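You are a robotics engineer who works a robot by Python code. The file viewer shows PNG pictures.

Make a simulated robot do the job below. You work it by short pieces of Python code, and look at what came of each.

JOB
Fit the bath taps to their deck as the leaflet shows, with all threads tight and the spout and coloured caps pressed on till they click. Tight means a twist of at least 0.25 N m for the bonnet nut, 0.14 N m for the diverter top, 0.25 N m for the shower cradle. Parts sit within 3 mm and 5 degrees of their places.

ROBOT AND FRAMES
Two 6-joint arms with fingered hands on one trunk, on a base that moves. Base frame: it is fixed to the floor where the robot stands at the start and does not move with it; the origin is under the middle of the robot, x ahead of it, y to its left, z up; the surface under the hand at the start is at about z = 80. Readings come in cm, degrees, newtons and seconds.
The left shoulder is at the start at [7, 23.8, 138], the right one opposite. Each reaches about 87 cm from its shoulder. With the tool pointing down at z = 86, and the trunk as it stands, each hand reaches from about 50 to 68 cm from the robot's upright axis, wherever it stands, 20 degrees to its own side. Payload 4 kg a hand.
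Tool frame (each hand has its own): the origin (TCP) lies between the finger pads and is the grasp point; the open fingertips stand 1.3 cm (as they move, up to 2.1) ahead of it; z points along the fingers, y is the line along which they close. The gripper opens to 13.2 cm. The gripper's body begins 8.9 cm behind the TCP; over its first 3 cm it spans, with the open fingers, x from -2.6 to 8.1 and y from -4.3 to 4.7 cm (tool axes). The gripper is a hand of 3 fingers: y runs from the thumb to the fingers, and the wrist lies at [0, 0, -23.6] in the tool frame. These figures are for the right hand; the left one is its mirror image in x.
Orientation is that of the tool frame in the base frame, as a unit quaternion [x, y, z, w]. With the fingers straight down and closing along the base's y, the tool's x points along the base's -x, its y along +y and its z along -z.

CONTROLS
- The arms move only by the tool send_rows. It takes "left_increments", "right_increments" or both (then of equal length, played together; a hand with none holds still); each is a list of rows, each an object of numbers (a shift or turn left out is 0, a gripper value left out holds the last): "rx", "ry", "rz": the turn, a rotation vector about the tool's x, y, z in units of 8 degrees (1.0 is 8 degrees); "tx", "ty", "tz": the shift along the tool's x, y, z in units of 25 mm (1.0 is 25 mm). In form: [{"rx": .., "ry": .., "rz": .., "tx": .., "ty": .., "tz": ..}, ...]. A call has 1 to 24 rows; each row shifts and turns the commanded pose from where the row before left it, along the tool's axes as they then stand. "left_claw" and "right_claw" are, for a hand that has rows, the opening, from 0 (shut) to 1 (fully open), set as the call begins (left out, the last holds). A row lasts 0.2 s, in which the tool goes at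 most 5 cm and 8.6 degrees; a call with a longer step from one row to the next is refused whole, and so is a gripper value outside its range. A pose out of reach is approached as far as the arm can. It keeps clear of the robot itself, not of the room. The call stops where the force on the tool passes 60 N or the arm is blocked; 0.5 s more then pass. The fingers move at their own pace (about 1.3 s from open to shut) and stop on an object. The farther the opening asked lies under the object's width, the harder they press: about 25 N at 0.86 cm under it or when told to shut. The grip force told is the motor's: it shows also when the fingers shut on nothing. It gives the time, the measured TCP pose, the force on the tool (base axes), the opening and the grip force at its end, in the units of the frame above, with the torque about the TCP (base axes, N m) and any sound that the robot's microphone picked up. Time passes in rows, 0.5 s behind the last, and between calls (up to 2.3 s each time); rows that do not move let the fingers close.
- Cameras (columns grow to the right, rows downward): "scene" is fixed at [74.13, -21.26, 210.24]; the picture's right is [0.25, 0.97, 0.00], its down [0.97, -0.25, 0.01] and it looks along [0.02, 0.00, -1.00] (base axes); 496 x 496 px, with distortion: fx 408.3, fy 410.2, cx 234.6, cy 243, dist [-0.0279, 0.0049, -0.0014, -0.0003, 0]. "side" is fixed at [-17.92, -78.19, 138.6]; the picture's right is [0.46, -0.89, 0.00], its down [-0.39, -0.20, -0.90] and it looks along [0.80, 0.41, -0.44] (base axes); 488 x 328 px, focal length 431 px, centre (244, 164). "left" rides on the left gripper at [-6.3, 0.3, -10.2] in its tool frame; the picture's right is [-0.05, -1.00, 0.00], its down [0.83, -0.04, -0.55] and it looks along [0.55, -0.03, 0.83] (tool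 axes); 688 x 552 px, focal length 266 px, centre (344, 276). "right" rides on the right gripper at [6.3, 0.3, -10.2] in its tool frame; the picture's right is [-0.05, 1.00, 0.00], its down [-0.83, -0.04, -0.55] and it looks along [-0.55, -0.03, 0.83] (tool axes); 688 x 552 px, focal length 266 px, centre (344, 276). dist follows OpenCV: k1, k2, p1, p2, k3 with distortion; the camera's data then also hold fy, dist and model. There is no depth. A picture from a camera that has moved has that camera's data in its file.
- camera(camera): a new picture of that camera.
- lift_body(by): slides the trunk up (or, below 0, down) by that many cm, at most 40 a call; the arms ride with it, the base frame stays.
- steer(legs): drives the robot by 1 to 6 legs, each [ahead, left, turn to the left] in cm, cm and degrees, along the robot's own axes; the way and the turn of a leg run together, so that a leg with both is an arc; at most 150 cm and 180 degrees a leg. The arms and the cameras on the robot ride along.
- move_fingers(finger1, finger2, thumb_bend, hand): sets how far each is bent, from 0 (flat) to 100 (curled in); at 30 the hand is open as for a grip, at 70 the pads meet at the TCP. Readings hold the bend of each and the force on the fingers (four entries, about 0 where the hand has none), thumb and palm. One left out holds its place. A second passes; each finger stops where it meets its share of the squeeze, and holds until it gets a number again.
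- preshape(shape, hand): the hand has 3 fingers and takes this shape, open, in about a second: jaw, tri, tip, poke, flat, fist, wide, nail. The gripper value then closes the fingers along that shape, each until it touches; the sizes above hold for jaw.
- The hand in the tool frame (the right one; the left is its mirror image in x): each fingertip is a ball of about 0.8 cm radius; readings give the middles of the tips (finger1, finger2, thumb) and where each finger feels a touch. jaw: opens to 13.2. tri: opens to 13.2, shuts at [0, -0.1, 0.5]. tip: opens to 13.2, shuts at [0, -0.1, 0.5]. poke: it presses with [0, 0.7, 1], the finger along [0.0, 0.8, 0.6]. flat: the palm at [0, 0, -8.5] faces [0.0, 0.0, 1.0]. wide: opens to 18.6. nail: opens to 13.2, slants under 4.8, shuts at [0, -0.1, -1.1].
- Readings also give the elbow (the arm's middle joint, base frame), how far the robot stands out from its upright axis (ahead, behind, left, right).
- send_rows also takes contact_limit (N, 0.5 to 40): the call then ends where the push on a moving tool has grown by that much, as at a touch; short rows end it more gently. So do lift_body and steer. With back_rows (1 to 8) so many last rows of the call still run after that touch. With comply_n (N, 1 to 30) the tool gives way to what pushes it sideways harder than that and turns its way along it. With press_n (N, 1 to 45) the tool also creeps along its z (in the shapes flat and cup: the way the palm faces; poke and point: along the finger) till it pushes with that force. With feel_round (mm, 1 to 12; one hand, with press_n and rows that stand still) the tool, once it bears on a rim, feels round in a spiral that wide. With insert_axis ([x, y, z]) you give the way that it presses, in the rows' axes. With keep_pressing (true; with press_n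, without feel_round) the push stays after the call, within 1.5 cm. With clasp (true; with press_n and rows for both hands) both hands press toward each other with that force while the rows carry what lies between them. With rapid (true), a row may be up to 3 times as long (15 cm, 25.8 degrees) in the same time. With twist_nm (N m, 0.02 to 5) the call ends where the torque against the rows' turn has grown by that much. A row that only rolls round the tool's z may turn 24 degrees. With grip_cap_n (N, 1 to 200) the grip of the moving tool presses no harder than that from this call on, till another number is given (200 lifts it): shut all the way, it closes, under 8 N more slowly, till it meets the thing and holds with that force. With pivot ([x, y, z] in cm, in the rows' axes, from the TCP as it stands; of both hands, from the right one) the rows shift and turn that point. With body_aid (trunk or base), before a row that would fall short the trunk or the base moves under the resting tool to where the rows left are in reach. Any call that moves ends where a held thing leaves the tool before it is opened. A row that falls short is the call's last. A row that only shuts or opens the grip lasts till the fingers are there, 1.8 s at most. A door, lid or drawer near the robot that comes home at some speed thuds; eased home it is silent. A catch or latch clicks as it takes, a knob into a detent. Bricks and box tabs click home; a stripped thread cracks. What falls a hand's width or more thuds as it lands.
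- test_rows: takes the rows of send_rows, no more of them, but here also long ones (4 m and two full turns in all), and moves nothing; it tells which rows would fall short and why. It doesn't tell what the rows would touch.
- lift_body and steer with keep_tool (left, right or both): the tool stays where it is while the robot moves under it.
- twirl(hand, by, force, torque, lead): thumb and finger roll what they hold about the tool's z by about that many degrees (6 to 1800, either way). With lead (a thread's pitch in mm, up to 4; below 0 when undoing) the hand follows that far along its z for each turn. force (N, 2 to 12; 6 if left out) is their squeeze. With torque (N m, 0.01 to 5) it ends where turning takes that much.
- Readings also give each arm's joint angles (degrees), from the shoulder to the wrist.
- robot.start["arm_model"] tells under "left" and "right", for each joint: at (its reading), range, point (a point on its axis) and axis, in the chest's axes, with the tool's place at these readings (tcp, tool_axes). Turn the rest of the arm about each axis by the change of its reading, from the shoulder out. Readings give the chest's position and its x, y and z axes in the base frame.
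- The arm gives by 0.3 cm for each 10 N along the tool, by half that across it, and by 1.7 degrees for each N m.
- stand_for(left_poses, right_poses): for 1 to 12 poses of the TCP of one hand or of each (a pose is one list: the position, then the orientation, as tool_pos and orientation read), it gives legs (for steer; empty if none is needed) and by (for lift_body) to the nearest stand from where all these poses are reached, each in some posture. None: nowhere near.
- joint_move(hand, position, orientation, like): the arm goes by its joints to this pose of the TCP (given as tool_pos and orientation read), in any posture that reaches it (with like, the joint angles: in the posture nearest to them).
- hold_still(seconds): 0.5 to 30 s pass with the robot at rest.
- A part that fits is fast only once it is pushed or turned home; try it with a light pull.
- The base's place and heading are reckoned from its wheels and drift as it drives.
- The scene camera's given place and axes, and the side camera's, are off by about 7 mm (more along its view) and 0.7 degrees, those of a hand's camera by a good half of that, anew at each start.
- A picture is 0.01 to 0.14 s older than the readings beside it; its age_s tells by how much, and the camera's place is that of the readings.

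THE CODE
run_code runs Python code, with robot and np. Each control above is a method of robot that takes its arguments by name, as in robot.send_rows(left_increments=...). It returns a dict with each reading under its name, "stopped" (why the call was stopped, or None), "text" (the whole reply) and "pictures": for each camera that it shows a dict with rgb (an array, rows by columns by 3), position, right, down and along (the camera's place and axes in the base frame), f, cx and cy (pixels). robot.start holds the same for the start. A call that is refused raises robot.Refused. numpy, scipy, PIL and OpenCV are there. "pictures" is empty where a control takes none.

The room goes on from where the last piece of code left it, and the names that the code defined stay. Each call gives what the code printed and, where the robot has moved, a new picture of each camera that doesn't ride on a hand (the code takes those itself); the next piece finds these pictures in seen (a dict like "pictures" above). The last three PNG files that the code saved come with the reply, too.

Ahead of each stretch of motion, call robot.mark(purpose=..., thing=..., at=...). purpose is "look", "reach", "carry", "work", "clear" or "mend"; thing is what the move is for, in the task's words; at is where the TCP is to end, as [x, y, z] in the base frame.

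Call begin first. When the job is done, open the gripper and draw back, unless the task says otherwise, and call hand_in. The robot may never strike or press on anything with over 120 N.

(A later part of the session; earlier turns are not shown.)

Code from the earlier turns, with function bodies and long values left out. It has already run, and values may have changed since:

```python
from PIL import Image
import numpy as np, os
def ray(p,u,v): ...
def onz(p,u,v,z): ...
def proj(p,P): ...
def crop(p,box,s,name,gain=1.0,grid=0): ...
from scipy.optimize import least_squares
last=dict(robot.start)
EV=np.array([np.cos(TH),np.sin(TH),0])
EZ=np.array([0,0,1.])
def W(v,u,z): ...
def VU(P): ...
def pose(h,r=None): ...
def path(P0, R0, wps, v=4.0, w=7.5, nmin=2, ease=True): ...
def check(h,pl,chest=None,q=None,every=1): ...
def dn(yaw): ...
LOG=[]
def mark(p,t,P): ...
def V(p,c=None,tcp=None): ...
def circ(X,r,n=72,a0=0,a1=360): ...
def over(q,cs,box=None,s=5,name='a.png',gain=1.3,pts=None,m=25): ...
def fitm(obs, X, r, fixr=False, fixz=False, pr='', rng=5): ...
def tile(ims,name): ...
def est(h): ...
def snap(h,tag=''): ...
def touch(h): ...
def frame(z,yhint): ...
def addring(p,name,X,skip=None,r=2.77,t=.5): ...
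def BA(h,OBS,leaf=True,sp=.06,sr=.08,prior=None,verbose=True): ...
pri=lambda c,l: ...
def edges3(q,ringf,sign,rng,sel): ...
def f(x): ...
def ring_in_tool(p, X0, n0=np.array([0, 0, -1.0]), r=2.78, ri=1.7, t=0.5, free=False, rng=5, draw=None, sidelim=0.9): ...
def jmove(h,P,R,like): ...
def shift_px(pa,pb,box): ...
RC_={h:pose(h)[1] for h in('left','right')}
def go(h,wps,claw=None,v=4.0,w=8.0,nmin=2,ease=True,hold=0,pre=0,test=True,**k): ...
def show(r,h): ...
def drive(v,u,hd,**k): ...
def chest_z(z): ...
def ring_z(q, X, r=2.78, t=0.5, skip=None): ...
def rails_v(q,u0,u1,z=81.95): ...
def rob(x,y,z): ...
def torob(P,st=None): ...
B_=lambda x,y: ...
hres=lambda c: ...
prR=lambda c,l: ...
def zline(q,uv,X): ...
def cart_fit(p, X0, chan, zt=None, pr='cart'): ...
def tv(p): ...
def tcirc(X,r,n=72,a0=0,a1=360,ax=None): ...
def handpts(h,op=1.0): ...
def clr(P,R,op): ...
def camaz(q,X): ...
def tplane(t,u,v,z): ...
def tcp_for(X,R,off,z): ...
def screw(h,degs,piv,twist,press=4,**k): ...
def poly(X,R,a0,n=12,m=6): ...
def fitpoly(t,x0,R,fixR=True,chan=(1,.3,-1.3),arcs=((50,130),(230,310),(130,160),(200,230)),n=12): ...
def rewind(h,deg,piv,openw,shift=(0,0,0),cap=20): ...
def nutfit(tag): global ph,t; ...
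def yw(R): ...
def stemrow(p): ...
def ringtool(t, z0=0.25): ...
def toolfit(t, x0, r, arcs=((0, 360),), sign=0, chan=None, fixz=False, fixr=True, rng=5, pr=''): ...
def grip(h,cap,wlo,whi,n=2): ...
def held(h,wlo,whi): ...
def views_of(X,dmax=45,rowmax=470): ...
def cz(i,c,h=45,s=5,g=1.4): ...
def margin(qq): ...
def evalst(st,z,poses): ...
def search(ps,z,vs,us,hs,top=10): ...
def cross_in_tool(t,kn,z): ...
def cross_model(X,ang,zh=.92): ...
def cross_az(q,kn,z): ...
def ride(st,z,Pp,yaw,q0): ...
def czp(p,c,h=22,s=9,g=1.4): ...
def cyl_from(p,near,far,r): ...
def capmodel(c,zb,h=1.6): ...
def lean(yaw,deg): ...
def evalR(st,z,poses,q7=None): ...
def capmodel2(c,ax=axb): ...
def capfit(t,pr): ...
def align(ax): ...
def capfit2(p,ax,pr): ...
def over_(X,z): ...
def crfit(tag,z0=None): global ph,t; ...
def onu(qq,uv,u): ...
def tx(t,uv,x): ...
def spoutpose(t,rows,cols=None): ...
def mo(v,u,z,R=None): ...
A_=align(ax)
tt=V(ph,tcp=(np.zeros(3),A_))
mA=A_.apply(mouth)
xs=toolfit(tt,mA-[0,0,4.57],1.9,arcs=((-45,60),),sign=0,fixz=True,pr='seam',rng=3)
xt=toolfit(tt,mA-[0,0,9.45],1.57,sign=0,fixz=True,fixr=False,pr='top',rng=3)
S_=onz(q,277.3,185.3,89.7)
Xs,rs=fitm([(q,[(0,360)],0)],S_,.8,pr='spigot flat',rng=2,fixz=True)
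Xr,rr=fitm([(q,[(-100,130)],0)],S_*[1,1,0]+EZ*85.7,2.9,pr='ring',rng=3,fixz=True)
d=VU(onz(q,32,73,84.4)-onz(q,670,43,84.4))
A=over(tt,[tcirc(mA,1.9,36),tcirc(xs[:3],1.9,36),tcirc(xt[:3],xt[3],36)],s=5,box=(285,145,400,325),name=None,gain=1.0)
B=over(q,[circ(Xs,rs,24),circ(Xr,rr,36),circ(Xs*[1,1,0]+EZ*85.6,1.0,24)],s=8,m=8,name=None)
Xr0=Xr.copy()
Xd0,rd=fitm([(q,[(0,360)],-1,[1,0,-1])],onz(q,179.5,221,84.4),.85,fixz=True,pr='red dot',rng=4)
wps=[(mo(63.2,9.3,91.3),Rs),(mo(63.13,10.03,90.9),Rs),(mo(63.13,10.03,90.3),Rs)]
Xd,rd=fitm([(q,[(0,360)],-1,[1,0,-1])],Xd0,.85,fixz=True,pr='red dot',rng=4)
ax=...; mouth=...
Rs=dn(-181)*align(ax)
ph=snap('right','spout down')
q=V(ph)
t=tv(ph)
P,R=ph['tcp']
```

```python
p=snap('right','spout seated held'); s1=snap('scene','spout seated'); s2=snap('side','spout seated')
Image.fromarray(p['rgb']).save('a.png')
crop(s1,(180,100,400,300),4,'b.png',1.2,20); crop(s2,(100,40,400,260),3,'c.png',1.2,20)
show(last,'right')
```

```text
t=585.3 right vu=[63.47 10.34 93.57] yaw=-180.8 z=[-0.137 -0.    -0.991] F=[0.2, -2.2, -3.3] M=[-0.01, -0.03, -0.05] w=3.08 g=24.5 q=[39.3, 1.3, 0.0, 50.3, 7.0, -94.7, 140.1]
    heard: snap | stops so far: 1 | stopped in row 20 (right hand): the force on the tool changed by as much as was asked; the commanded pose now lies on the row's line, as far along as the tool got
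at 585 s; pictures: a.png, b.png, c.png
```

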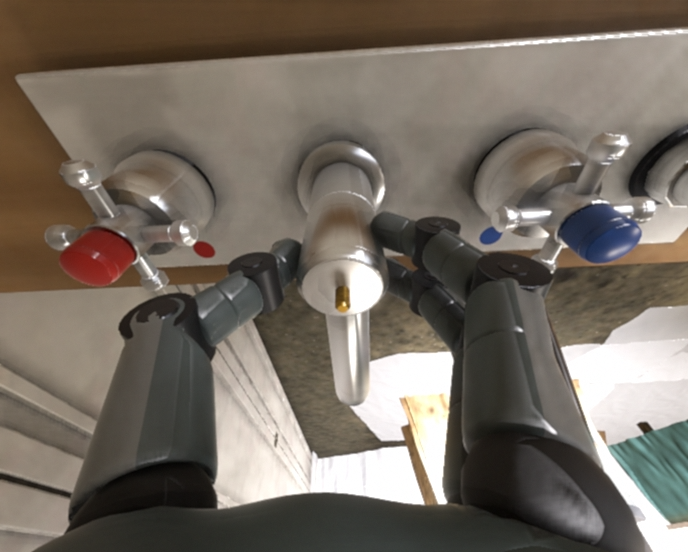

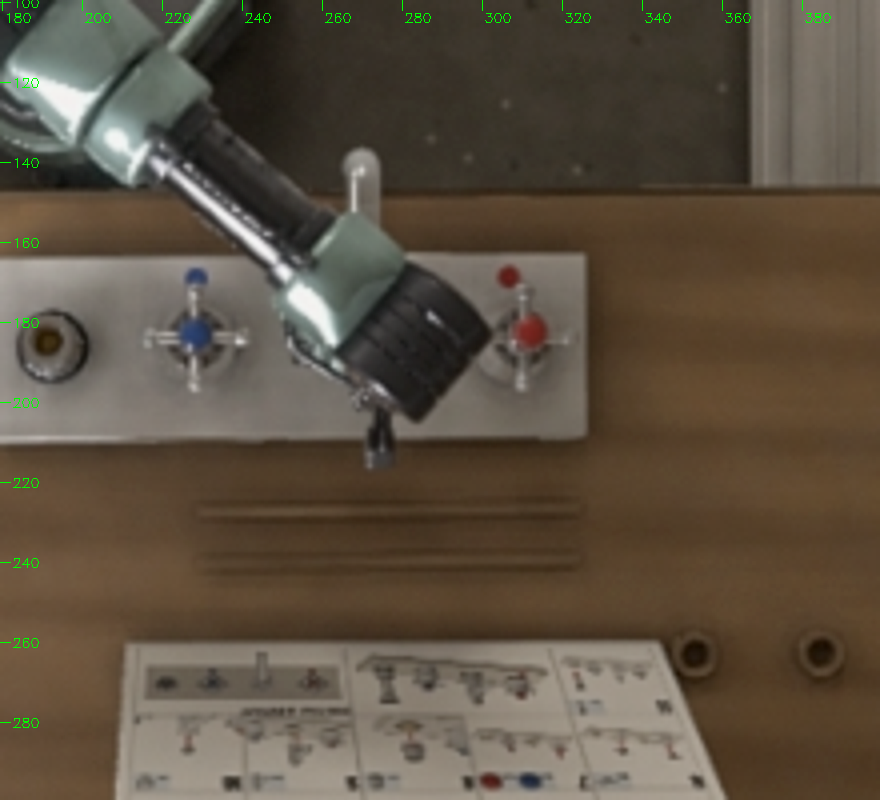

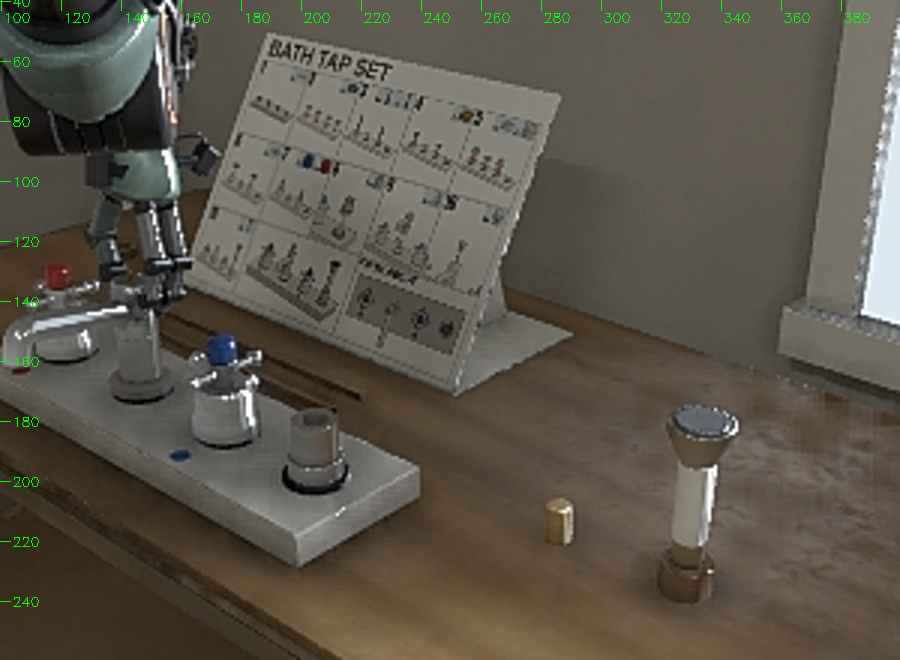

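```python
q=V(p)
# dots and spout features
crop(p,(270,120,420,420),3,'a.png',1.2,20)
for nm,(u,v),z in [('red dot',(204,249),84.4),('blue dot',(490,236),84.4),('arm end',(351,402),93.3),('top',(343.5,285),95.5),('pin',(342.5,300),96.6),('flange',(341,180),85.5)]:
    print(nm,VU(onz(q,u,v,z)).round(2))
print(s1.keys())
for nm,(u,v),z in [('red dot',(306.3,168.3),84.4),('blue dot',(228,168),84.4),('arm end',(269.3,140.5),93.3),('redcap',(311.5,182),93.3),('bluecap',(228,182.3),93.3)]:
    print(nm,VU(onz(s1,u,v,z)).round(2))
```

```text
red dot [58.19 22.03 84.4 ]
blue dot [57.9  -1.84 84.4 ]
arm end [48.25 10.29 93.3 ]
top [63.75 10.02 95.5 ]
pin [64.1  10.05 96.6 ]
flange [63.79 10.08 85.5 ]
dict_keys(['position', 'right', 'down', 'along', 'f', 'cx', 'cy', 'fy', 'dist', 'model', 'age_s', 'rgb', 'tag', 'cam', 'base'])
red dot [56.08 20.81 84.4 ]
blue dot [56.02 -3.31 84.4 ]
arm end [49.69  8.6  93.3 ]
redcap [61.46 20.71 93.3 ]
bluecap [61.57 -3.2  93.3 ]
at 585 s; pictures: a.png
```

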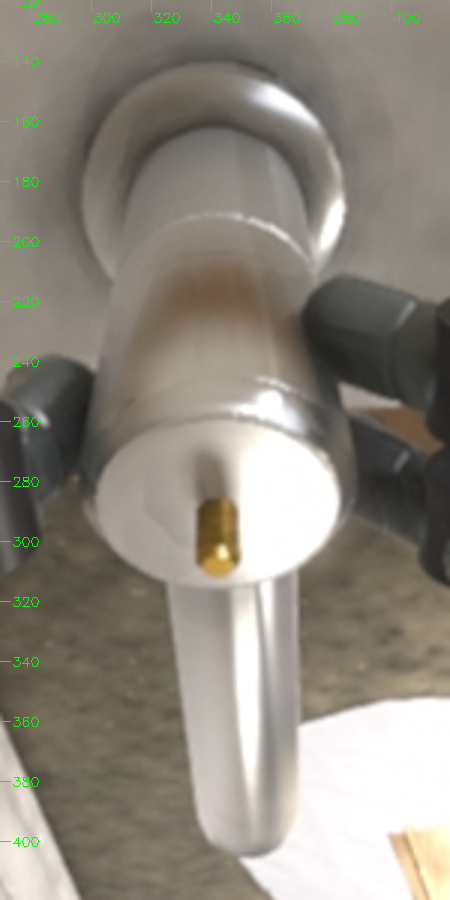

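```python
P,R=est('right'); R=RC_['right']
mark('work','spout',P-EZ*.4)
r=go('right',[(P-EZ*0.9,R)],v=.12,ease=False,contact_limit=11)
print(VU(P).round(2), VU(pose('right')[0]).round(2))
p2=snap('right','spout pressed')
a=np.hstack([crop(p,(270,120,420,420),3,None,1.2,20),crop(p2,(270,120,420,420),3,None,1.2,20)]); Image.fromarray(a).save('a.png')
```

```text
t=587.2 right vu=[63.46 10.35 93.55] yaw=-180.8 z=[-0.137 -0.    -0.991] F=[0.9, -1.2, -0.9] M=[-0.05, -0.04, -0.02] w=3.13 g=24.9 q=[39.3, 1.3, 0.0, 50.3, 7.0, -94.6, 140.2]
    stops so far: 1 | stopped in row 7 (right hand): the force on the tool changed by as much as was asked; the commanded pose now lies on the row's line, as far along as the tool got
   rows 8 err [0.06 0.05 0.92] [-0.14  0.    0.21]
[63.4  10.29 93.53] [63.46 10.35 93.55]
at 587 s; pictures: scene, side, a.png
```

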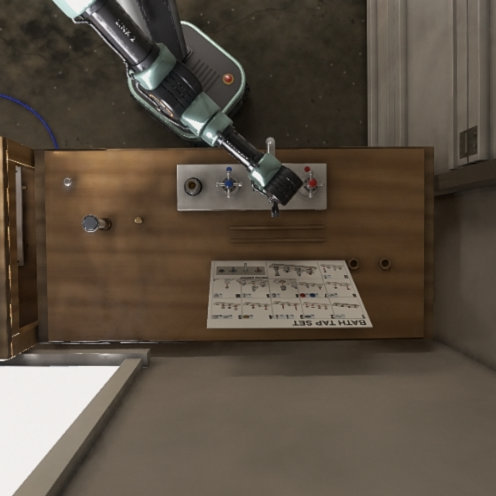

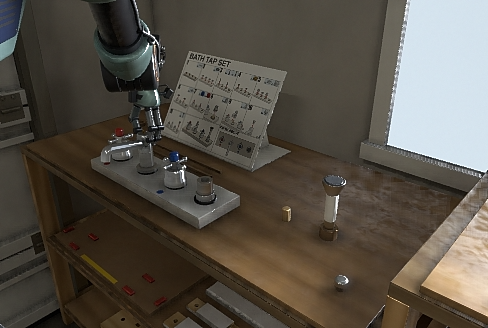

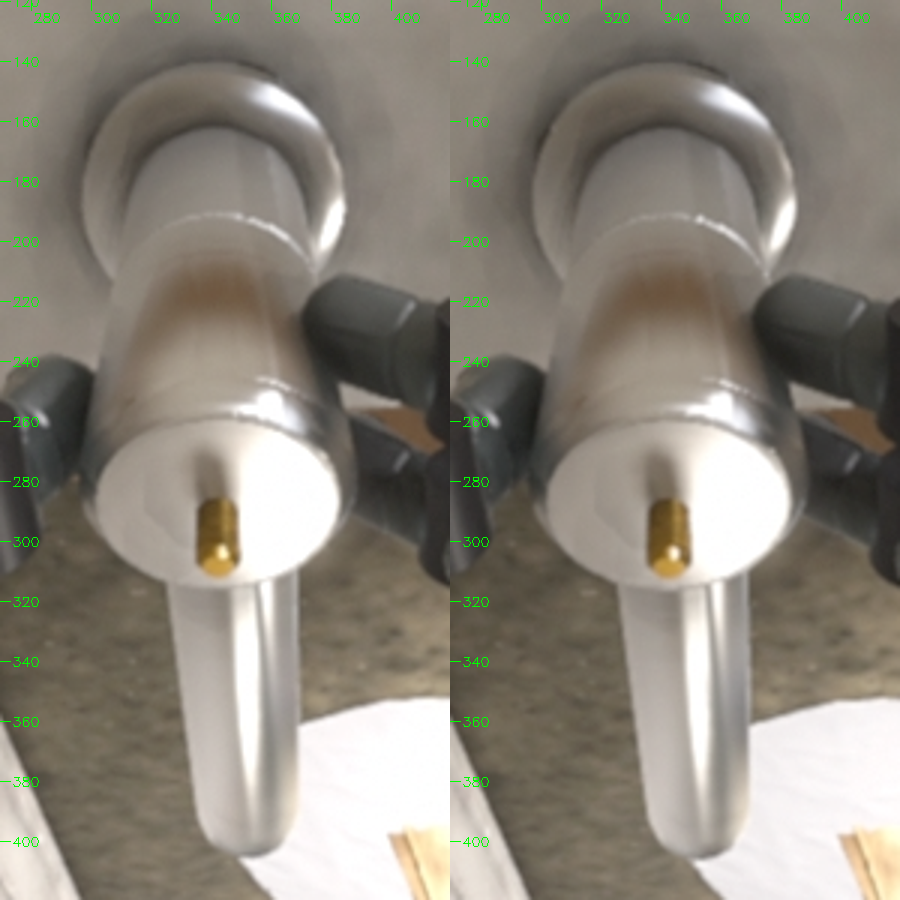

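```python
K0=W(61,-52,84.0)
vs=[]
for i,pp in enumerate(LOG):
    try:
        q=V(pp) if pp['cam'] in('left','right') else pp
        d=K0-np.array(q['position']); 
        if d@np.array(q['along'])<=0: continue
        uv=proj(q,np.array([K0]))[0]
        if 10<uv[0]<q['rgb'].shape[1]-10 and 10<uv[1]<q['rgb'].shape[0]-10 and pp['cam'] in('left','right') and np.linalg.norm(d)<60: vs.append((round(np.linalg.norm(d),1),i,pp['tag'],uv.round(0),VU(np.array(q['position'])).round(0)))
    except Exception as e: pass
vs.sort(key=lambda x:x[0])
for v_ in vs[:25]: print(v_)
s2=seen['side']; s1=seen['scene']
a=np.hstack([crop(s2,(322,262,362,302),12,None,1.3,10),crop(s1,(48,162,88,202),12,None,1.3,10)]); Image.fromarray(a).save('a.png')
```

```text
(np.float64(13.3), 118, 'shroudA low', array([135., 245.]), array([ 58., -43.,  93.]))
(np.float64(13.3), 121, 'shroudA low', array([130., 252.]), array([ 58., -43.,  93.]))
(np.float64(13.3), 122, 'shroudA grip', array([129., 253.]), array([ 58., -43.,  93.]))
(np.float64(16.3), 90, 'nutB hover', array([592.,  16.]), array([ 70., -55.,  97.]))
(np.float64(18.4), 120, 'shroudA hover 2', array([203., 196.]), array([ 58., -43., 100.]))
(np.float64(18.7), 117, 'shroudA hover', array([202., 201.]), array([ 58., -43., 100.]))
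(np.float64(31.7), 178, 'spout low', array([622., 346.]), array([ 79., -30.,  99.]))
(np.float64(31.8), 179, 'spout grip', array([622., 346.]), array([ 79., -30.,  99.]))
(np.float64(34.1), 180, 'spout lift', array([590., 314.]), array([ 79., -30., 103.]))
(np.float64(34.1), 181, 'spout lift 2', array([590., 315.]), array([ 79., -30., 103.]))
(np.float64(34.7), 177, 'spout hover', array([568., 302.]), array([ 79., -31., 105.]))
(np.float64(42.6), 1, '', array([451., 281.]), array([ 34., -58., 116.]))
(np.float64(46.3), 113, 'shroudB low', array([234., 535.]), array([ 83., -13.,  93.]))
(np.float64(47.9), 176, 'cradle released', array([ 88., 369.]), array([ 59.,  -9., 105.]))
(np.float64(48.1), 112, 'shroudB hover', array([254., 467.]), array([ 83., -12., 100.]))
(np.float64(54.1), 0, '', array([641., 241.]), array([ 87., -18., 117.]))
(np.float64(57.1), 115, 'shroudB down', array([183., 511.]), array([60.,  4., 97.]))
(np.float64(57.2), 114, 'shroudB near cold', array([201., 431.]), array([ 62.,   1., 107.]))
(np.float64(57.4), 89, 'snug', array([501., 503.]), array([66.,  3., 98.]))
(np.float64(57.5), 88, 'scr', array([472., 508.]), array([66.,  4., 98.]))
(np.float64(58.6), 116, 'shroudB released', array([ 99., 415.]), array([ 59.,   2., 106.]))
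at 587 s; pictures: a.png
```

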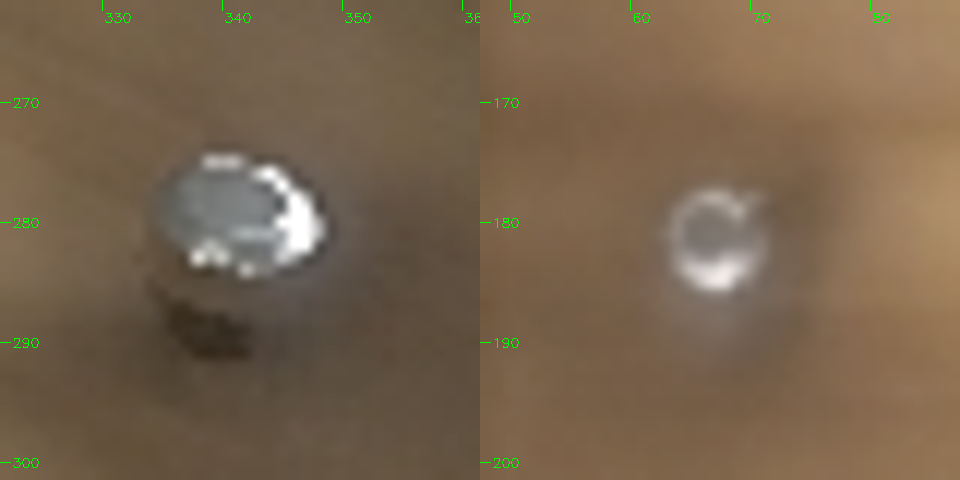

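```python
ims=[]
for i in (118,117,120):
    q=V(LOG[i]); c=proj(q,np.array([K0]))[0].round().astype(int); m=50
    ims.append(crop(LOG[i],(max(0,c[0]-m),max(0,c[1]-m),c[0]+m,c[1]+m),5,None,1.4,10))
tile(ims,'a.png')
ims=[]
for i in (178,177,1):
    q=V(LOG[i]); c=proj(q,np.array([K0]))[0].round().astype(int); m=30
    ims.append(crop(LOG[i],(max(0,c[0]-m),max(0,c[1]-m),c[0]+m,c[1]+m),8,None,1.4,10))
tile(ims,'b.png')
Image.fromarray(LOG[118]['rgb']).save('c.png')
```

```text
at 587 s; pictures: a.png, b.png, c.png
```

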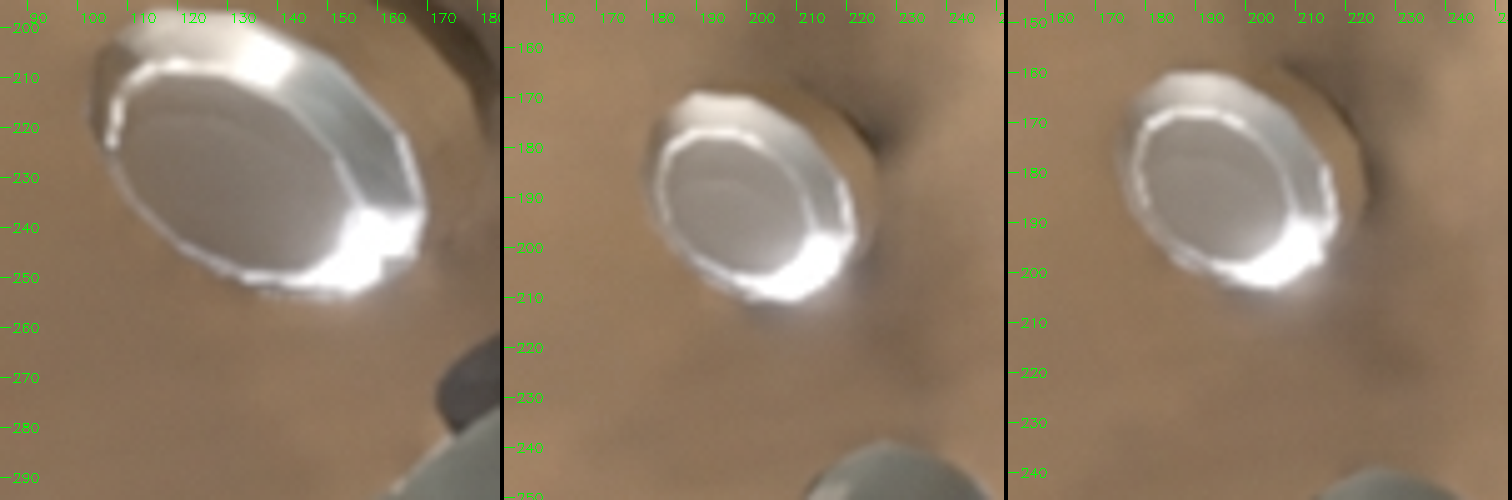

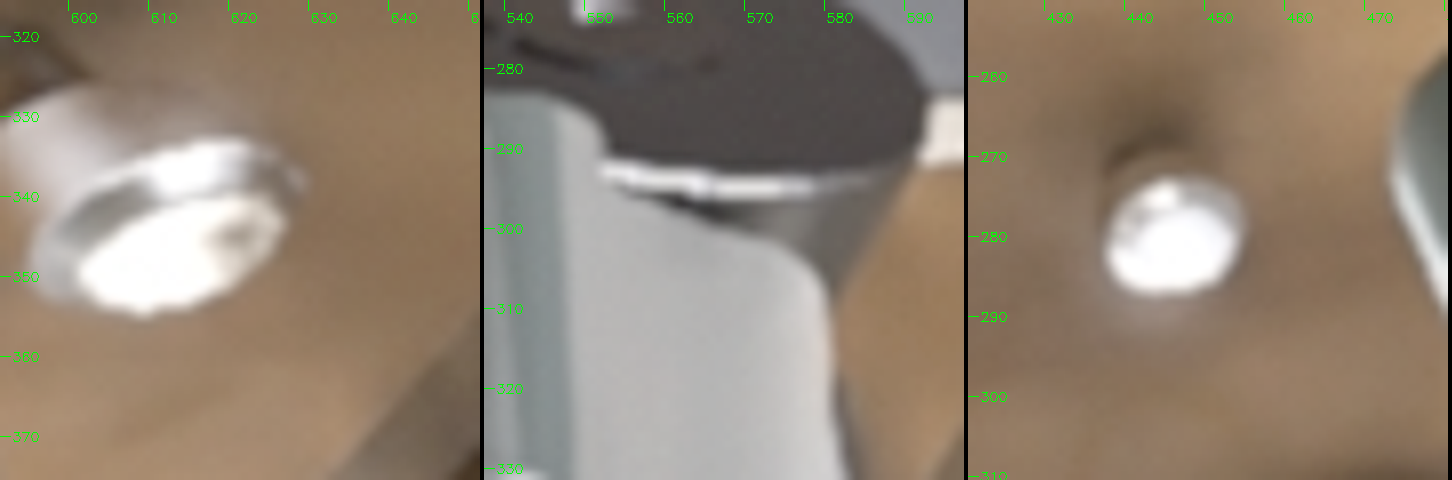

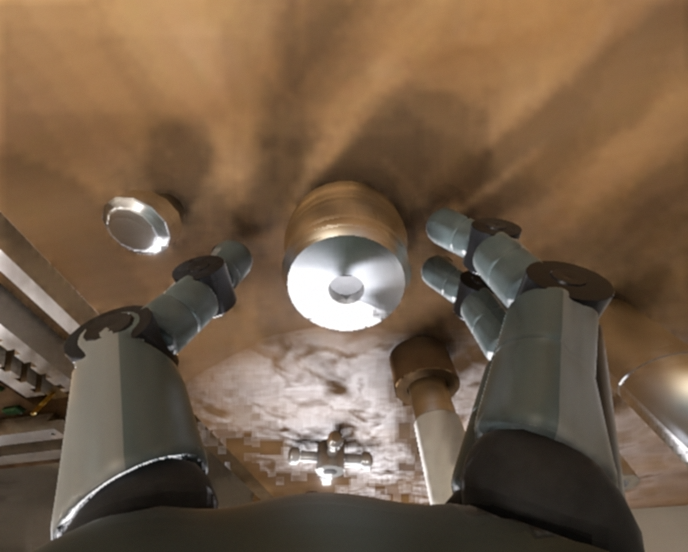

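```python
tile([crop(LOG[118],(90,175,200,275),7,None,1.5,10),crop(LOG[178],(570,305,650,375),9,None,1.5,10)],'a.png')
print([ (i,pp['tag']) for i,pp in enumerate(LOG) if pp['cam'] in('left','right') and i<12])
import os; print([f for f in os.listdir('.') if f.endswith('.png')])
tile([crop(LOG[90],(530,0,660,90),7,None,1.5,10)],'b.png')
```

```text
[(0, ''), (1, ''), (2, 'leafA'), (3, 'leafB'), (4, 'w2pre'), (5, 'w2low'), (6, 'w2touch'), (7, 'w2touch'), (8, 'w2grip'), (9, 'w2lift'), (10, 'w2jaw'), (11, 'w2jaw')]
['left0.png', 'a.png', 'c.png', 'right0.png', 'scene0.png', 'b.png']
at 587 s; pictures: a.png, b.png
```

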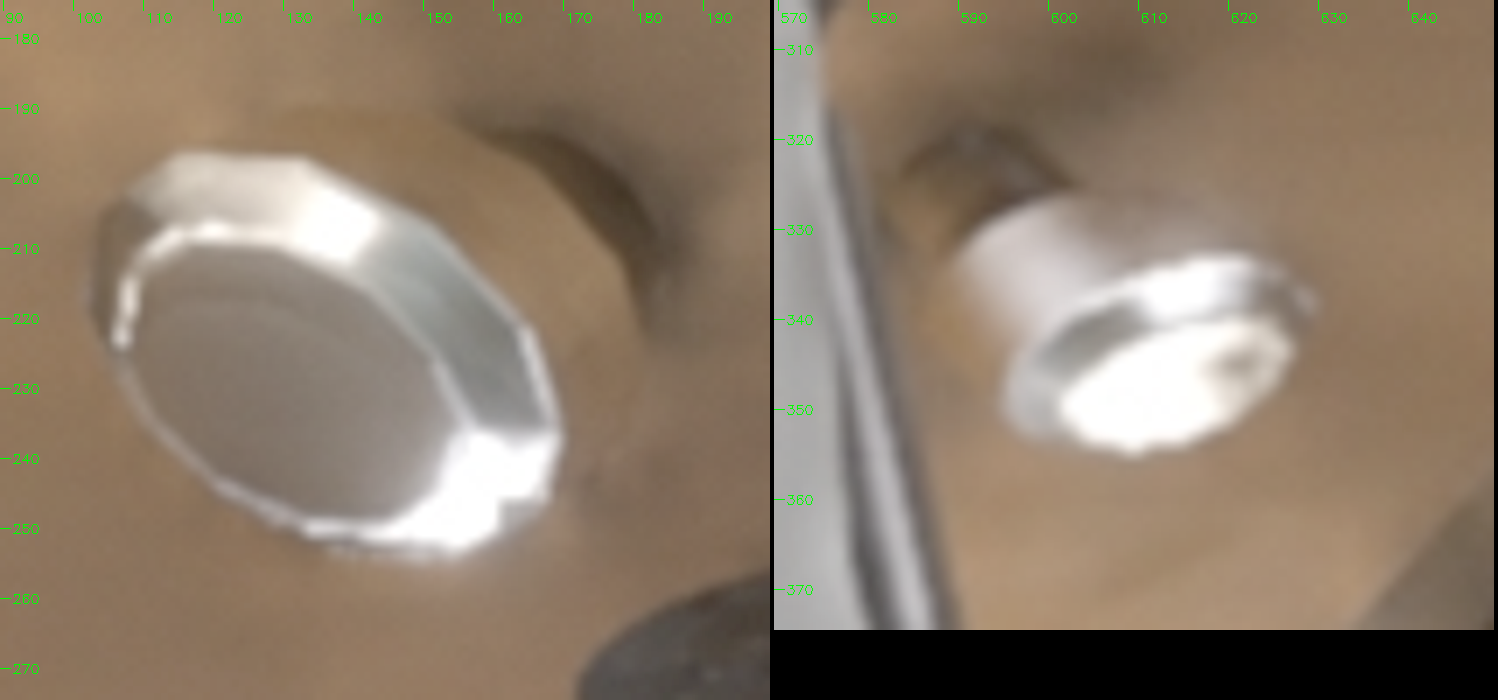

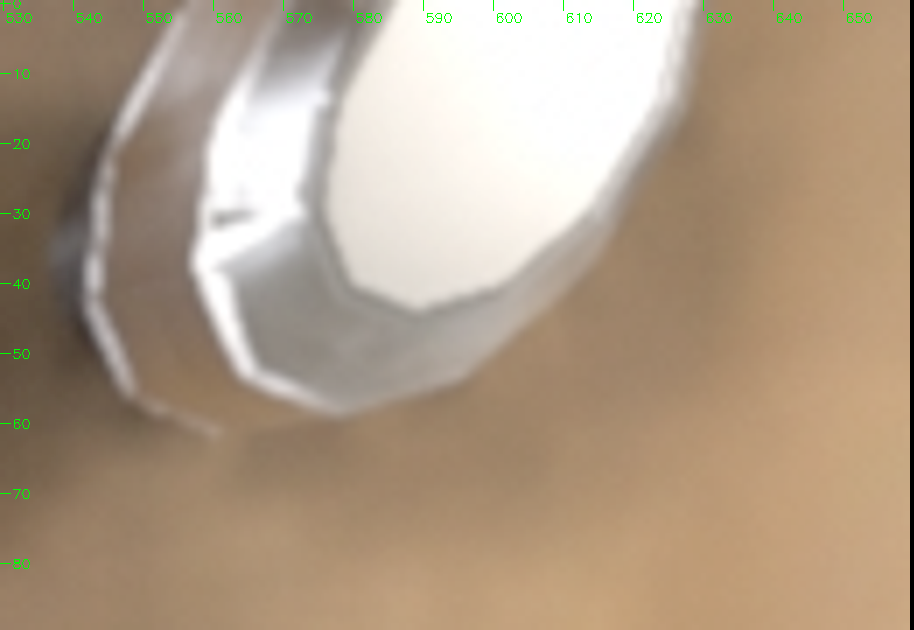

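```python
qa,qb,qc,qd=V(LOG[118]),V(LOG[178]),V(LOG[90]),V(LOG[117])
def cf(sets,x0,fixxy=None):
    def f(x):
        c=x[:2] if fixxy is None else fixxy[:2]
        return np.concatenate([[np.linalg.norm(onz(q,u,v,x[2])[:2]-c)-x[3] for u,v in pts] for q,pts in sets])
    s=least_squares(f,x0); print(VU(s.x[:3]).round(2),s.x[3].round(2),np.abs(s.fun).max().round(2)); return s.x
top=cf([(qa,[(106,223),(109,212),(116,208),(130,208.5),(142,214),(152,226),(156,236),(150,248),(135,249.5),(121,244),(110,233)]),
        (qb,[(601.5,350),(609,354.5),(620,351.5),(627,344),(622,340),(611,342)]),
        (qc,[(576,30),(579,40.5),(589,44),(601,40.5),(614,30),(578,12)]),
        (qd,[(182,188),(186,178),(196,176.5),(206,181),(213,191),(209,205),(197,206.5),(187,199)])],np.r_[K0,1])
mid=cf([(qa,[(102,210),(115,196.5),(133,197),(150,205),(165,221),(169.5,237),(167,246)]),
        (qb,[(595,349),(601,340),(612,334),(622,333),(629,337),(600,353.5)]),
        (qc,[(557.5,37),(564,53.5),(578,59),(595,54),(559,17)])],np.r_[K0,1.3],top)
low=cf([(qa,[(149,190),(165,198),(178,211),(181,222)]),
        (qb,[(590,333),(596,327.5),(603,325.5)]),
        (qc,[(542,42),(548,56),(560,61),(545,21),(553,5)])],np.r_[K0,1.3],top)
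base=cf([(qa,[(167,193.5),(176,199),(182,208),(182,218)]),
        (qb,[(583,325),(588,319.5),(595,319)]),
        (qc,[(537,35),(540,24),(539,44)])],np.r_[K0[:2],81.2,1.],top)
```

```text
[ 60.51 -51.98  83.73] 0.92 0.13
[  324.95 -1063.15    83.37] 1.28 0.15
[-144.29  734.44   82.32] 1.22 0.16
[-428.93 1824.86   80.97] 0.62 0.1
at 587 s; pictures: none, as the robot has not moved
```

```python
KN=top[:3].copy()
import itertools,time
t0=time.time()
A_=[(W(60.5,-52,z),dn(-90)) for z in(83.3,92)]
B_=[(W(63.2,10.05,z),dn(0)) for z in(97.5,103)]
res=[]
for v,u,hd,z in itertools.product((8,12,16),(-28,-24,-20,-16,-12),(10,20,30,40,50),(143,149)):
    a=evalR((v,u,hd),z,A_)[0]; b=evalR((v,u,hd),z,B_,q7=0)[0]; res.append((min(a,b),a,b,v,u,hd,z))
res.sort(reverse=True)
for r_ in res[:15]: print(r_)
print(time.time()-t0)
for hd in (10,15,20,25,30,35,40,50):
    print(hd,evalR((7.7,-20.3,hd),143.25,A_),evalR((7.7,-20.3,hd),143.25,B_,q7=0))
```

```text
(np.float64(-2.6), np.float64(-2.6), np.float64(-1.7), 8, -16, 40, 149)
(np.float64(-2.8), np.float64(-2.8), np.float64(1.2), 8, -12, 40, 149)
(np.float64(-4.0), np.float64(1.0), np.float64(-4.0), 8, -20, 40, 149)
(-6.3, -6.3, -4.0, 8, -28, 50, 149)
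(np.float64(-8.1), -1.6, np.float64(-8.1), 12, -20, 40, 149)
(np.float64(-9.3), np.float64(12.3), np.float64(-9.3), 8, -12, 30, 149)
(np.float64(-9.5), np.float64(1.5), np.float64(-9.5), 12, -24, 40, 149)
(-9.5, -9.5, np.float64(-6.0), 12, -16, 40, 149)
(-10.4, np.float64(15.8), -10.4, 12, -20, 30, 149)
(np.float64(-10.8), -10.0, np.float64(-10.8), 8, -12, 30, 143)
(np.float64(-11.2), np.float64(15.6), np.float64(-11.2), 8, -16, 30, 149)
(-11.4, np.float64(6.7), -11.4, 8, -24, 40, 149)
(np.float64(-12.7), -3.0, np.float64(-12.7), 8, -16, 30, 143)
(-13.0, -13.0, np.float64(-12.8), 16, -20, 40, 149)
(-13.3, -13.3, np.float64(-3.2), 12, -12, 40, 149)
40.266488790512085
10 (np.float64(19.9), [[12.0, 21.0, 0.0, 67.0, 21.0, -81.0, 2.0], [10.0, 26.0, 0.0, 85.0, 26.0, -95.0, 8.0]]) (-152.8, [[64.0, -23.0, 0.0, 5.0, 7.0, -65.0, -62.0], [69.0, -23.0, 0.0, 4.0, 10.0, -71.0, -61.0]])
15 (np.float64(23.5), [[6.0, 27.0, 0.0, 72.0, 28.0, -79.0, 7.0], [3.0, 35.0, 0.0, 88.0, 35.0, -92.0, 14.0]]) (-109.6, [[64.0, -23.0, 0.0, 6.0, 2.0, -67.0, -55.0], [70.0, -23.0, 0.0, 4.0, 5.0, -73.0, -55.0]])
20 (np.float64(30.0), [[-2.0, 34.0, 0.0, 75.0, 35.0, -76.0, 12.0], [-6.0, 45.0, 0.0, 92.0, 45.0, -85.0, 21.0]]) (-66.8, [[64.0, -23.0, 0.0, 6.0, -3.0, -69.0, -48.0], [70.0, -23.0, 0.0, 5.0, 0.0, -74.0, -48.0]])
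25 (np.float64(18.4), [[-10.0, 41.0, 0.0, 78.0, 43.0, -71.0, 17.0], [-18.0, 57.0, 0.0, 94.0, 56.0, -75.0, 29.0]]) (-26.4, [[64.0, -23.0, 0.0, 8.0, -8.0, -72.0, -42.0], [71.0, -23.0, 0.0, 5.0, -5.0, -76.0, -42.0]])
30 (np.float64(2.8), [[-19.0, 48.0, 0.0, 80.0, 51.0, -65.0, 22.0], [-35.0, 72.0, 0.0, 96.0, 68.0, -57.0, 37.0]]) (np.float64(-13.7), [[63.0, -20.0, 0.0, 11.0, -9.0, -75.0, -39.0], [56.0, -22.0, 0.0, 32.0, -12.0, -90.0, -42.0]])
35 (-14.1, [[-30.0, 55.0, 0.0, 82.0, 60.0, -56.0, 27.0], [-56.0, 90.0, 0.0, 95.0, 84.0, -35.0, 43.0]]) (np.float64(-9.5), [[50.0, -16.0, 0.0, 35.0, -10.0, -87.0, -42.0], [49.0, -18.0, 0.0, 47.0, -11.0, -97.0, -43.0]])
40 (-36.4, [[-41.0, 61.0, 0.0, 82.0, 68.0, -46.0, 30.0], [-63.0, 90.0, 0.0, 90.0, 91.0, -29.0, 39.0]]) (np.float64(-4.7), [[43.0, -12.0, 0.0, 49.0, -8.0, -93.0, -42.0], [44.0, -13.0, 0.0, 57.0, -9.0, -102.0, -43.0]])
50 (-70.1, [[-63.0, 69.0, 0.0, 82.0, 86.0, -25.0, 31.0], [-66.0, 79.0, 0.0, 79.0, 105.0, -29.0, 22.0]]) (np.float64(5.9), [[34.0, -1.0, 0.0, 66.0, -1.0, -100.0, -40.0], [36.0, -1.0, 0.0, 73.0, -1.0, -109.0, -40.0]])
at 587 s; pictures: none, as the robot has not moved
```

```python
P,R=est('right'); R=RC_['right']
Pe=W(62.6,9.0,102.0)
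mark('clear','spout',Pe)
r=go('right',[(P+EZ*2.0+EV*.15,R),(P+EZ*4.5+EV*.1,lean(-178,5)),(Pe,dn(-155))],claw=6.2/13.2,pre=3,v=2.0,w=7.5)
p3=snap('right','spout released'); Image.fromarray(p3['rgb']).save('a.png')
```

```text
t=590.8 right vu=[ 62.45   9.25 102.08] yaw=-155.0 z=[ 0.001 -0.002 -1.   ] F=[-0.2, 0.1, -0.2] M=[-0.01, 0.04, -0.02] w=6.11 g=0.0 q=[32.9, -1.7, 0.0, 76.7, -1.6, -109.5, 115.5]
    stops so far: 1
   rows 10 err [-0.15  0.25  0.08] [-0.11 -0.01 -0.04]
at 591 s; pictures: scene, side, a.png
```

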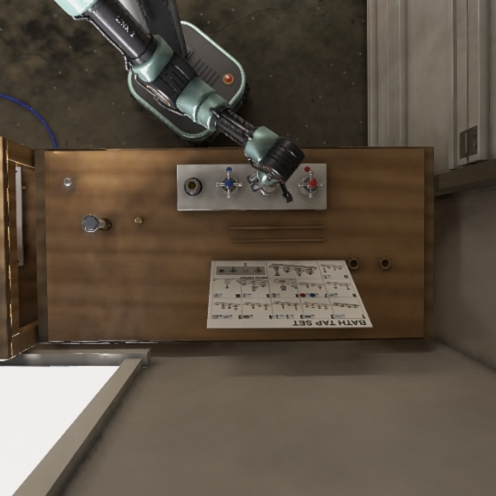

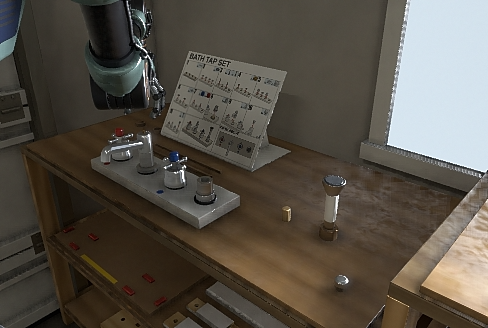

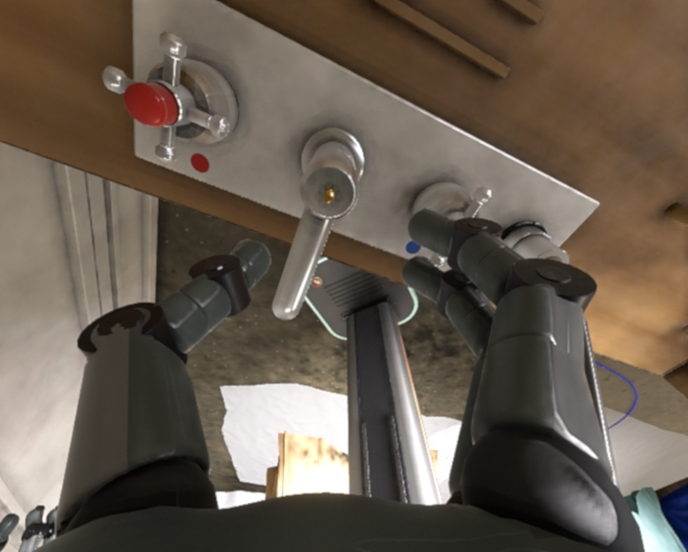

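```python
q3=V(p3); q2=V(p2)
tile([crop(p3,(290,120,380,230),8,None,1.2,10),crop(p2,(295,240,395,330),8,None,1.2,10)],'a.png')
for nm,(u,v),z in [('red dot',(200.3,162.5),84.4),('blue dot',(413,247.5),84.4),('arm end',(284.5,316),93.3),('top',(329,193),95.5)]:
    print(nm,VU(onz(q3,u,v,z)).round(2))
```

```text
red dot [58.04 22.04 84.4 ]
blue dot [57.78 -2.02 84.4 ]
arm end [50.13  9.77 93.3 ]
top [63.27 10.1  95.5 ]
at 591 s; pictures: a.png
```

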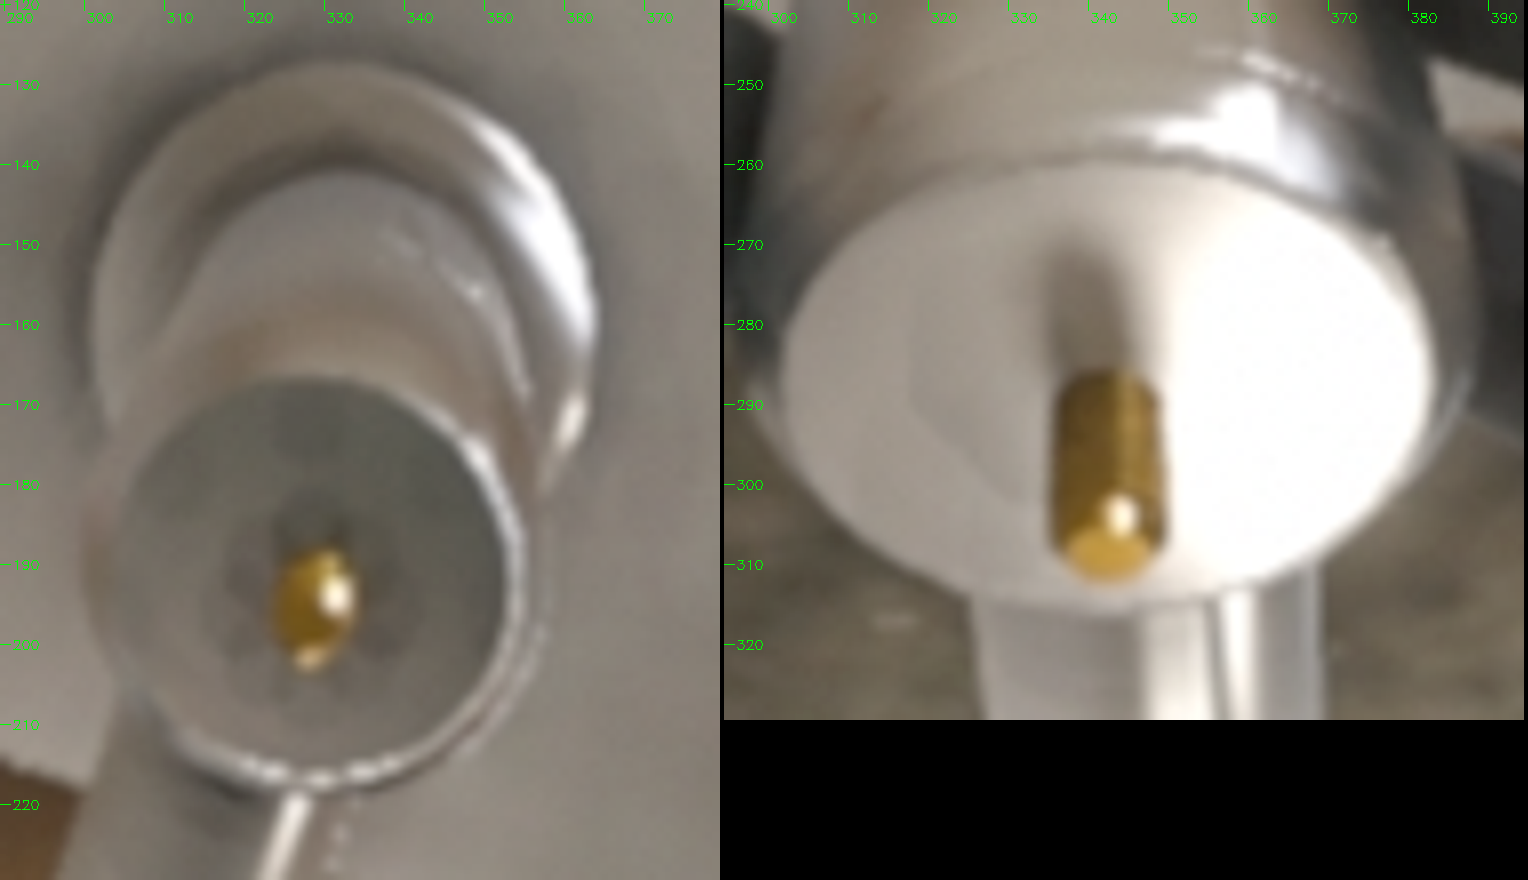

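```python
st_=cf([(q3,[(304.5,192),(310,175),(329,166.5),(347,176),(352.5,192),(347,208),(329,216),(312,210)]),
        (q2,[(301.5,287),(310,269),(325,261.5),(343,259.5),(362,263),(377,273),(383,287),(376,302),(360,312),(325,312.5),(309,302)])],np.r_[W(63.2,10.05,95.5),1.6])
ST=st_[:3].copy()
# pin top: ray through the pin top centre meets the axis
for q_,(u,v) in((q2,(342.3,308.6)),(q3,(328.5,197.5))):
    o,d=ray(q_,u,v); zz=np.linspace(94,99,501); dd=[np.linalg.norm((o+d*(z-o[2])/d[2])[:2]-ST[:2]) for z in zz]; print('pin top',zz[np.argmin(dd)],min(dd))
o,d=ray(q2,335.3,300); o2,d2=ray(q2,349.7,300); print('pin r',np.linalg.norm(np.cross(d,d2))/np.linalg.norm(d)/np.linalg.norm(d2)*np.linalg.norm(ST+EZ*.6-o)/2)
crop(p3,(260,180,370,330),6,'a.png',1.2,10)
```

```text
[63.18 10.11 95.16] 1.58 0.07
pin top 96.16 0.0028813962770242846
pin top 96.12 0.03736501749826076
pin r 0.2776003111460482
at 591 s; pictures: a.png
```

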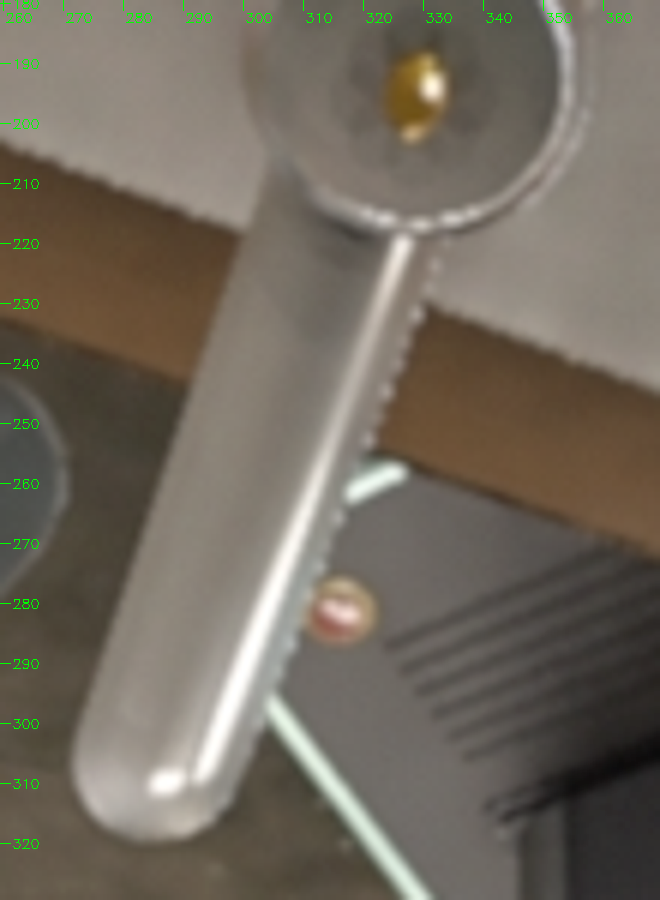

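```python
def plane_(q,a,b):
    o,d1=ray(q,*a); _,d2=ray(q,*b); n=np.cross(d1,d2); return o,n/np.linalg.norm(n)
o1,n1=plane_(q3,(313.7,230),(287.7,300)); o2,n2=plane_(q2,(347.2,316),(351,390))
d=np.cross(n1,n2); d/=np.linalg.norm(d); print('dir',VU(d).round(3), np.degrees(np.arctan2(VU(d)[1],VU(d)[0])))
for z in (92,92.5,93,93.5):
    print(z,[VU(onz(q3,*a,z)).round(2) for a in((313.7,230),(287.7,300))],[VU(onz(q2,*a,z)).round(2) for a in((347.2,316),(351,390))])
print(VU(pose('left')[0]), last['robot x, y, heading'], last.get('stands out'))
print([k for k in last.keys()])
```

```text
dir [ 0.969 -0.011 -0.248] -0.6768985743429888
92 [array([58.95,  9.97, 92.  ]), array([51.03,  9.94, 92.  ])] [array([57.73, 10.11, 92.  ]), array([47.66, 10.28, 92.  ])]
92.5 [array([59.18, 10.  , 92.5 ]), array([51.45,  9.97, 92.5 ])] [array([58.33, 10.09, 92.5 ]), array([48.73, 10.25, 92.5 ])]
93 [array([59.4 , 10.03, 93.  ]), array([51.88, 10.  , 93.  ])] [array([58.94, 10.07, 93.  ]), array([49.79, 10.22, 93.  ])]
93.5 [array([59.63, 10.06, 93.5 ]), array([52.3 , 10.04, 93.5 ])] [array([59.54, 10.05, 93.5 ]), array([50.86, 10.2 , 93.5 ])]
[ 11.36   31.666 101.27 ] [2.39, -21.57, 35.3] [66.1, 26.3, 44.5, 29.8]
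['stopped', 'text', 'time', 'left_tool_pos', 'left_orientation', 'left_contact_force', 'left_moment', 'left_gripper_width', 'left_finger_force', 'left_shape', 'left_bend', 'left_finger forces', 'left_fingertips', 'left_joint angles', 'left_elbow', 'right_tool_pos', 'right_orientation', 'right_contact_force', 'right_moment', 'right_gripper_width', 'right_finger_force', 'right_shape', 'right_bend', 'right_finger forces', 'right_fingertips', 'right_joint angles', 'right_elbow', "right joints allow a turn about the tool's z of", 'trunk travel left (down, up)', 'robot x, y, heading', 'stands out', 'chest position', 'chest axes', 'stops so far', 'pictures']
at 591 s; pictures: none, as the robot has not moved
```

```python
print(evalR((7.7,-20.3,20),143.25,[(W(60.5,-52,z),dn(-70)) for z in(83.3,88,92)]+[(W(64,-44,99),dn(-100))]))
Ph=W(60.5,-52,88.5)
mark('reach','diverter top',Ph)
r=drive(7.7,-20.3,20)
P,R=est('right'); print(VU(P),yw(R),last['right_joint angles'])
wps=[(W(66.5,-36,101.5),dn(-145)),(W(61.8,-48.5,95.5),dn(-103)),(Ph,dn(-75))]
pl=path(P,RC_['right'],wps,4,8); print(len(pl)); check('right',pl,every=2)
SH=W(74,-41,96.2)
print([round(float(np.linalg.norm((a-SH)[:2])),1) for a,b in pl],[round(float(a[2]),1) for a,b in pl])
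```

```text
(np.float64(11.5), [[-2.0, 34.0, 0.0, 75.0, 35.0, -76.0, -8.0], [-5.0, 39.0, 0.0, 85.0, 40.0, -82.0, -3.0], [-6.0, 45.0, 0.0, 92.0, 45.0, -85.0, 1.0], [8.0, 35.0, 0.0, 97.0, 36.0, -103.0, 34.0]])
base [  7.64  -20.598] 20.23 None [2.84, -21.83, 143.26] L [ 36.585  23.048 101.23 ] R [ 70.028 -21.686 102.01 ]
[ 70.028 -21.686 102.01 ] -184.95413403728264 [32.8, -1.6, 0.0, 76.9, -1.5, -109.6, 115.5]
15
0 [ 61.6 -40.1 102. ] [  32.    0.    0.   78.    0. -110.  111.] err 0.0 elb [ 31. -43. 118.] wr [ 62. -40. 126.]
2 [ 58.9 -45.4 101.9] [  26.    8.    0.   87.    8. -113.   95.] err 0.0 elb [ 29. -48. 116.] wr [ 59. -45. 126.]
4 [ 56.1 -50.3 101.6] [  20.   17.    0.   93.   18. -113.   81.] err 0.0 elb [ 26. -53. 116.] wr [ 56. -50. 125.]
6 [ 53.1 -54.9 100.7] [  13.   27.    0.   97.   28. -109.   68.] err 0.0 elb [ 23. -58. 116.] wr [ 53. -55. 124.]
8 [ 49.9 -59.4  98.4] [   4.   37.    0.   98.   38. -101.   54.] err 0.0 elb [ 19. -63. 118.] wr [ 50. -59. 122.]
10 [ 47.5 -62.6  95.4] [ -2.  43.   0.  97.  43. -93.  37.] err 0.0 elb [ 16. -66. 120.] wr [ 47. -63. 119.]
12 [ 46.1 -64.7  91.8] [ -5.  43.   0.  92.  43. -86.  18.] err 0.0 elb [ 15. -66. 120.] wr [ 46. -65. 115.]
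14 [ 45.4 -65.6  88.5] [ -6.  41.   0.  86.  41. -82.   3.] err 0.0 elb [ 14. -65. 119.] wr [ 45. -66. 112.]
[18.3, 15.6, 13.2, 11.1, 9.6, 8.8, 8.9, 9.9, 11.4, 13.1, 14.4, 15.5, 16.4, 17.2, 17.4] [102.0, 102.0, 101.9, 101.8, 101.6, 101.4, 100.7, 99.7, 98.4, 96.9, 95.4, 93.8, 91.8, 89.6, 88.5]
at 593 s; pictures: scene, side
```

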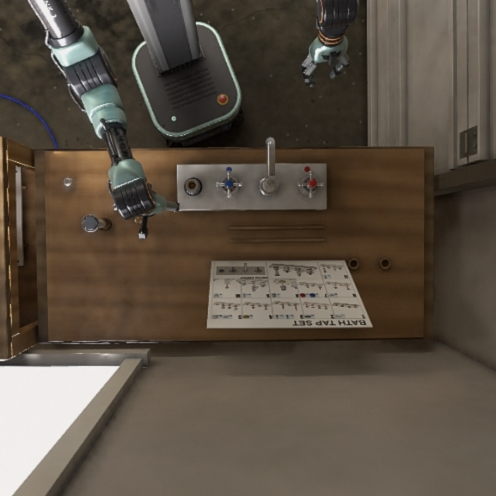

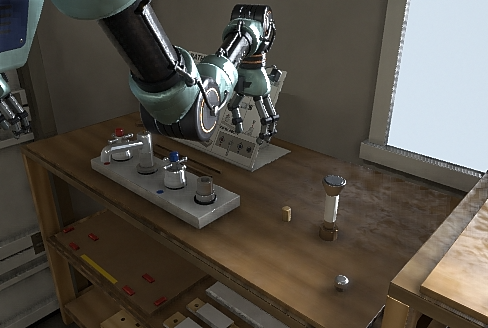

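```python
r=go('right',wps,claw=5.6/13.2,v=4,w=8)
pk=snap('right','knob hover'); Image.fromarray(pk['rgb']).save('a.png')
qk=V(pk); over(qk,[circ(KN,.92),circ(KN-EZ*.36,1.28)],s=8,name='b.png')
```

```text
t=596.9 right vu=[ 60.69 -52.01  88.48] yaw=-75.0 z=[ 0.005  0.004 -1.   ] F=[-0.4, 0.7, -0.3] M=[-0.01, -0.01, 0.01] w=5.62 g=0.1 q=[-5.9, 40.9, 0.0, 87.1, 41.3, -81.7, 3.4]
    stops so far: 1
   rows 15 err [ 0.19 -0.01 -0.02] [ 0.16 -0.32 -0.05]
at 597 s; pictures: scene, side, a.png, b.png
```

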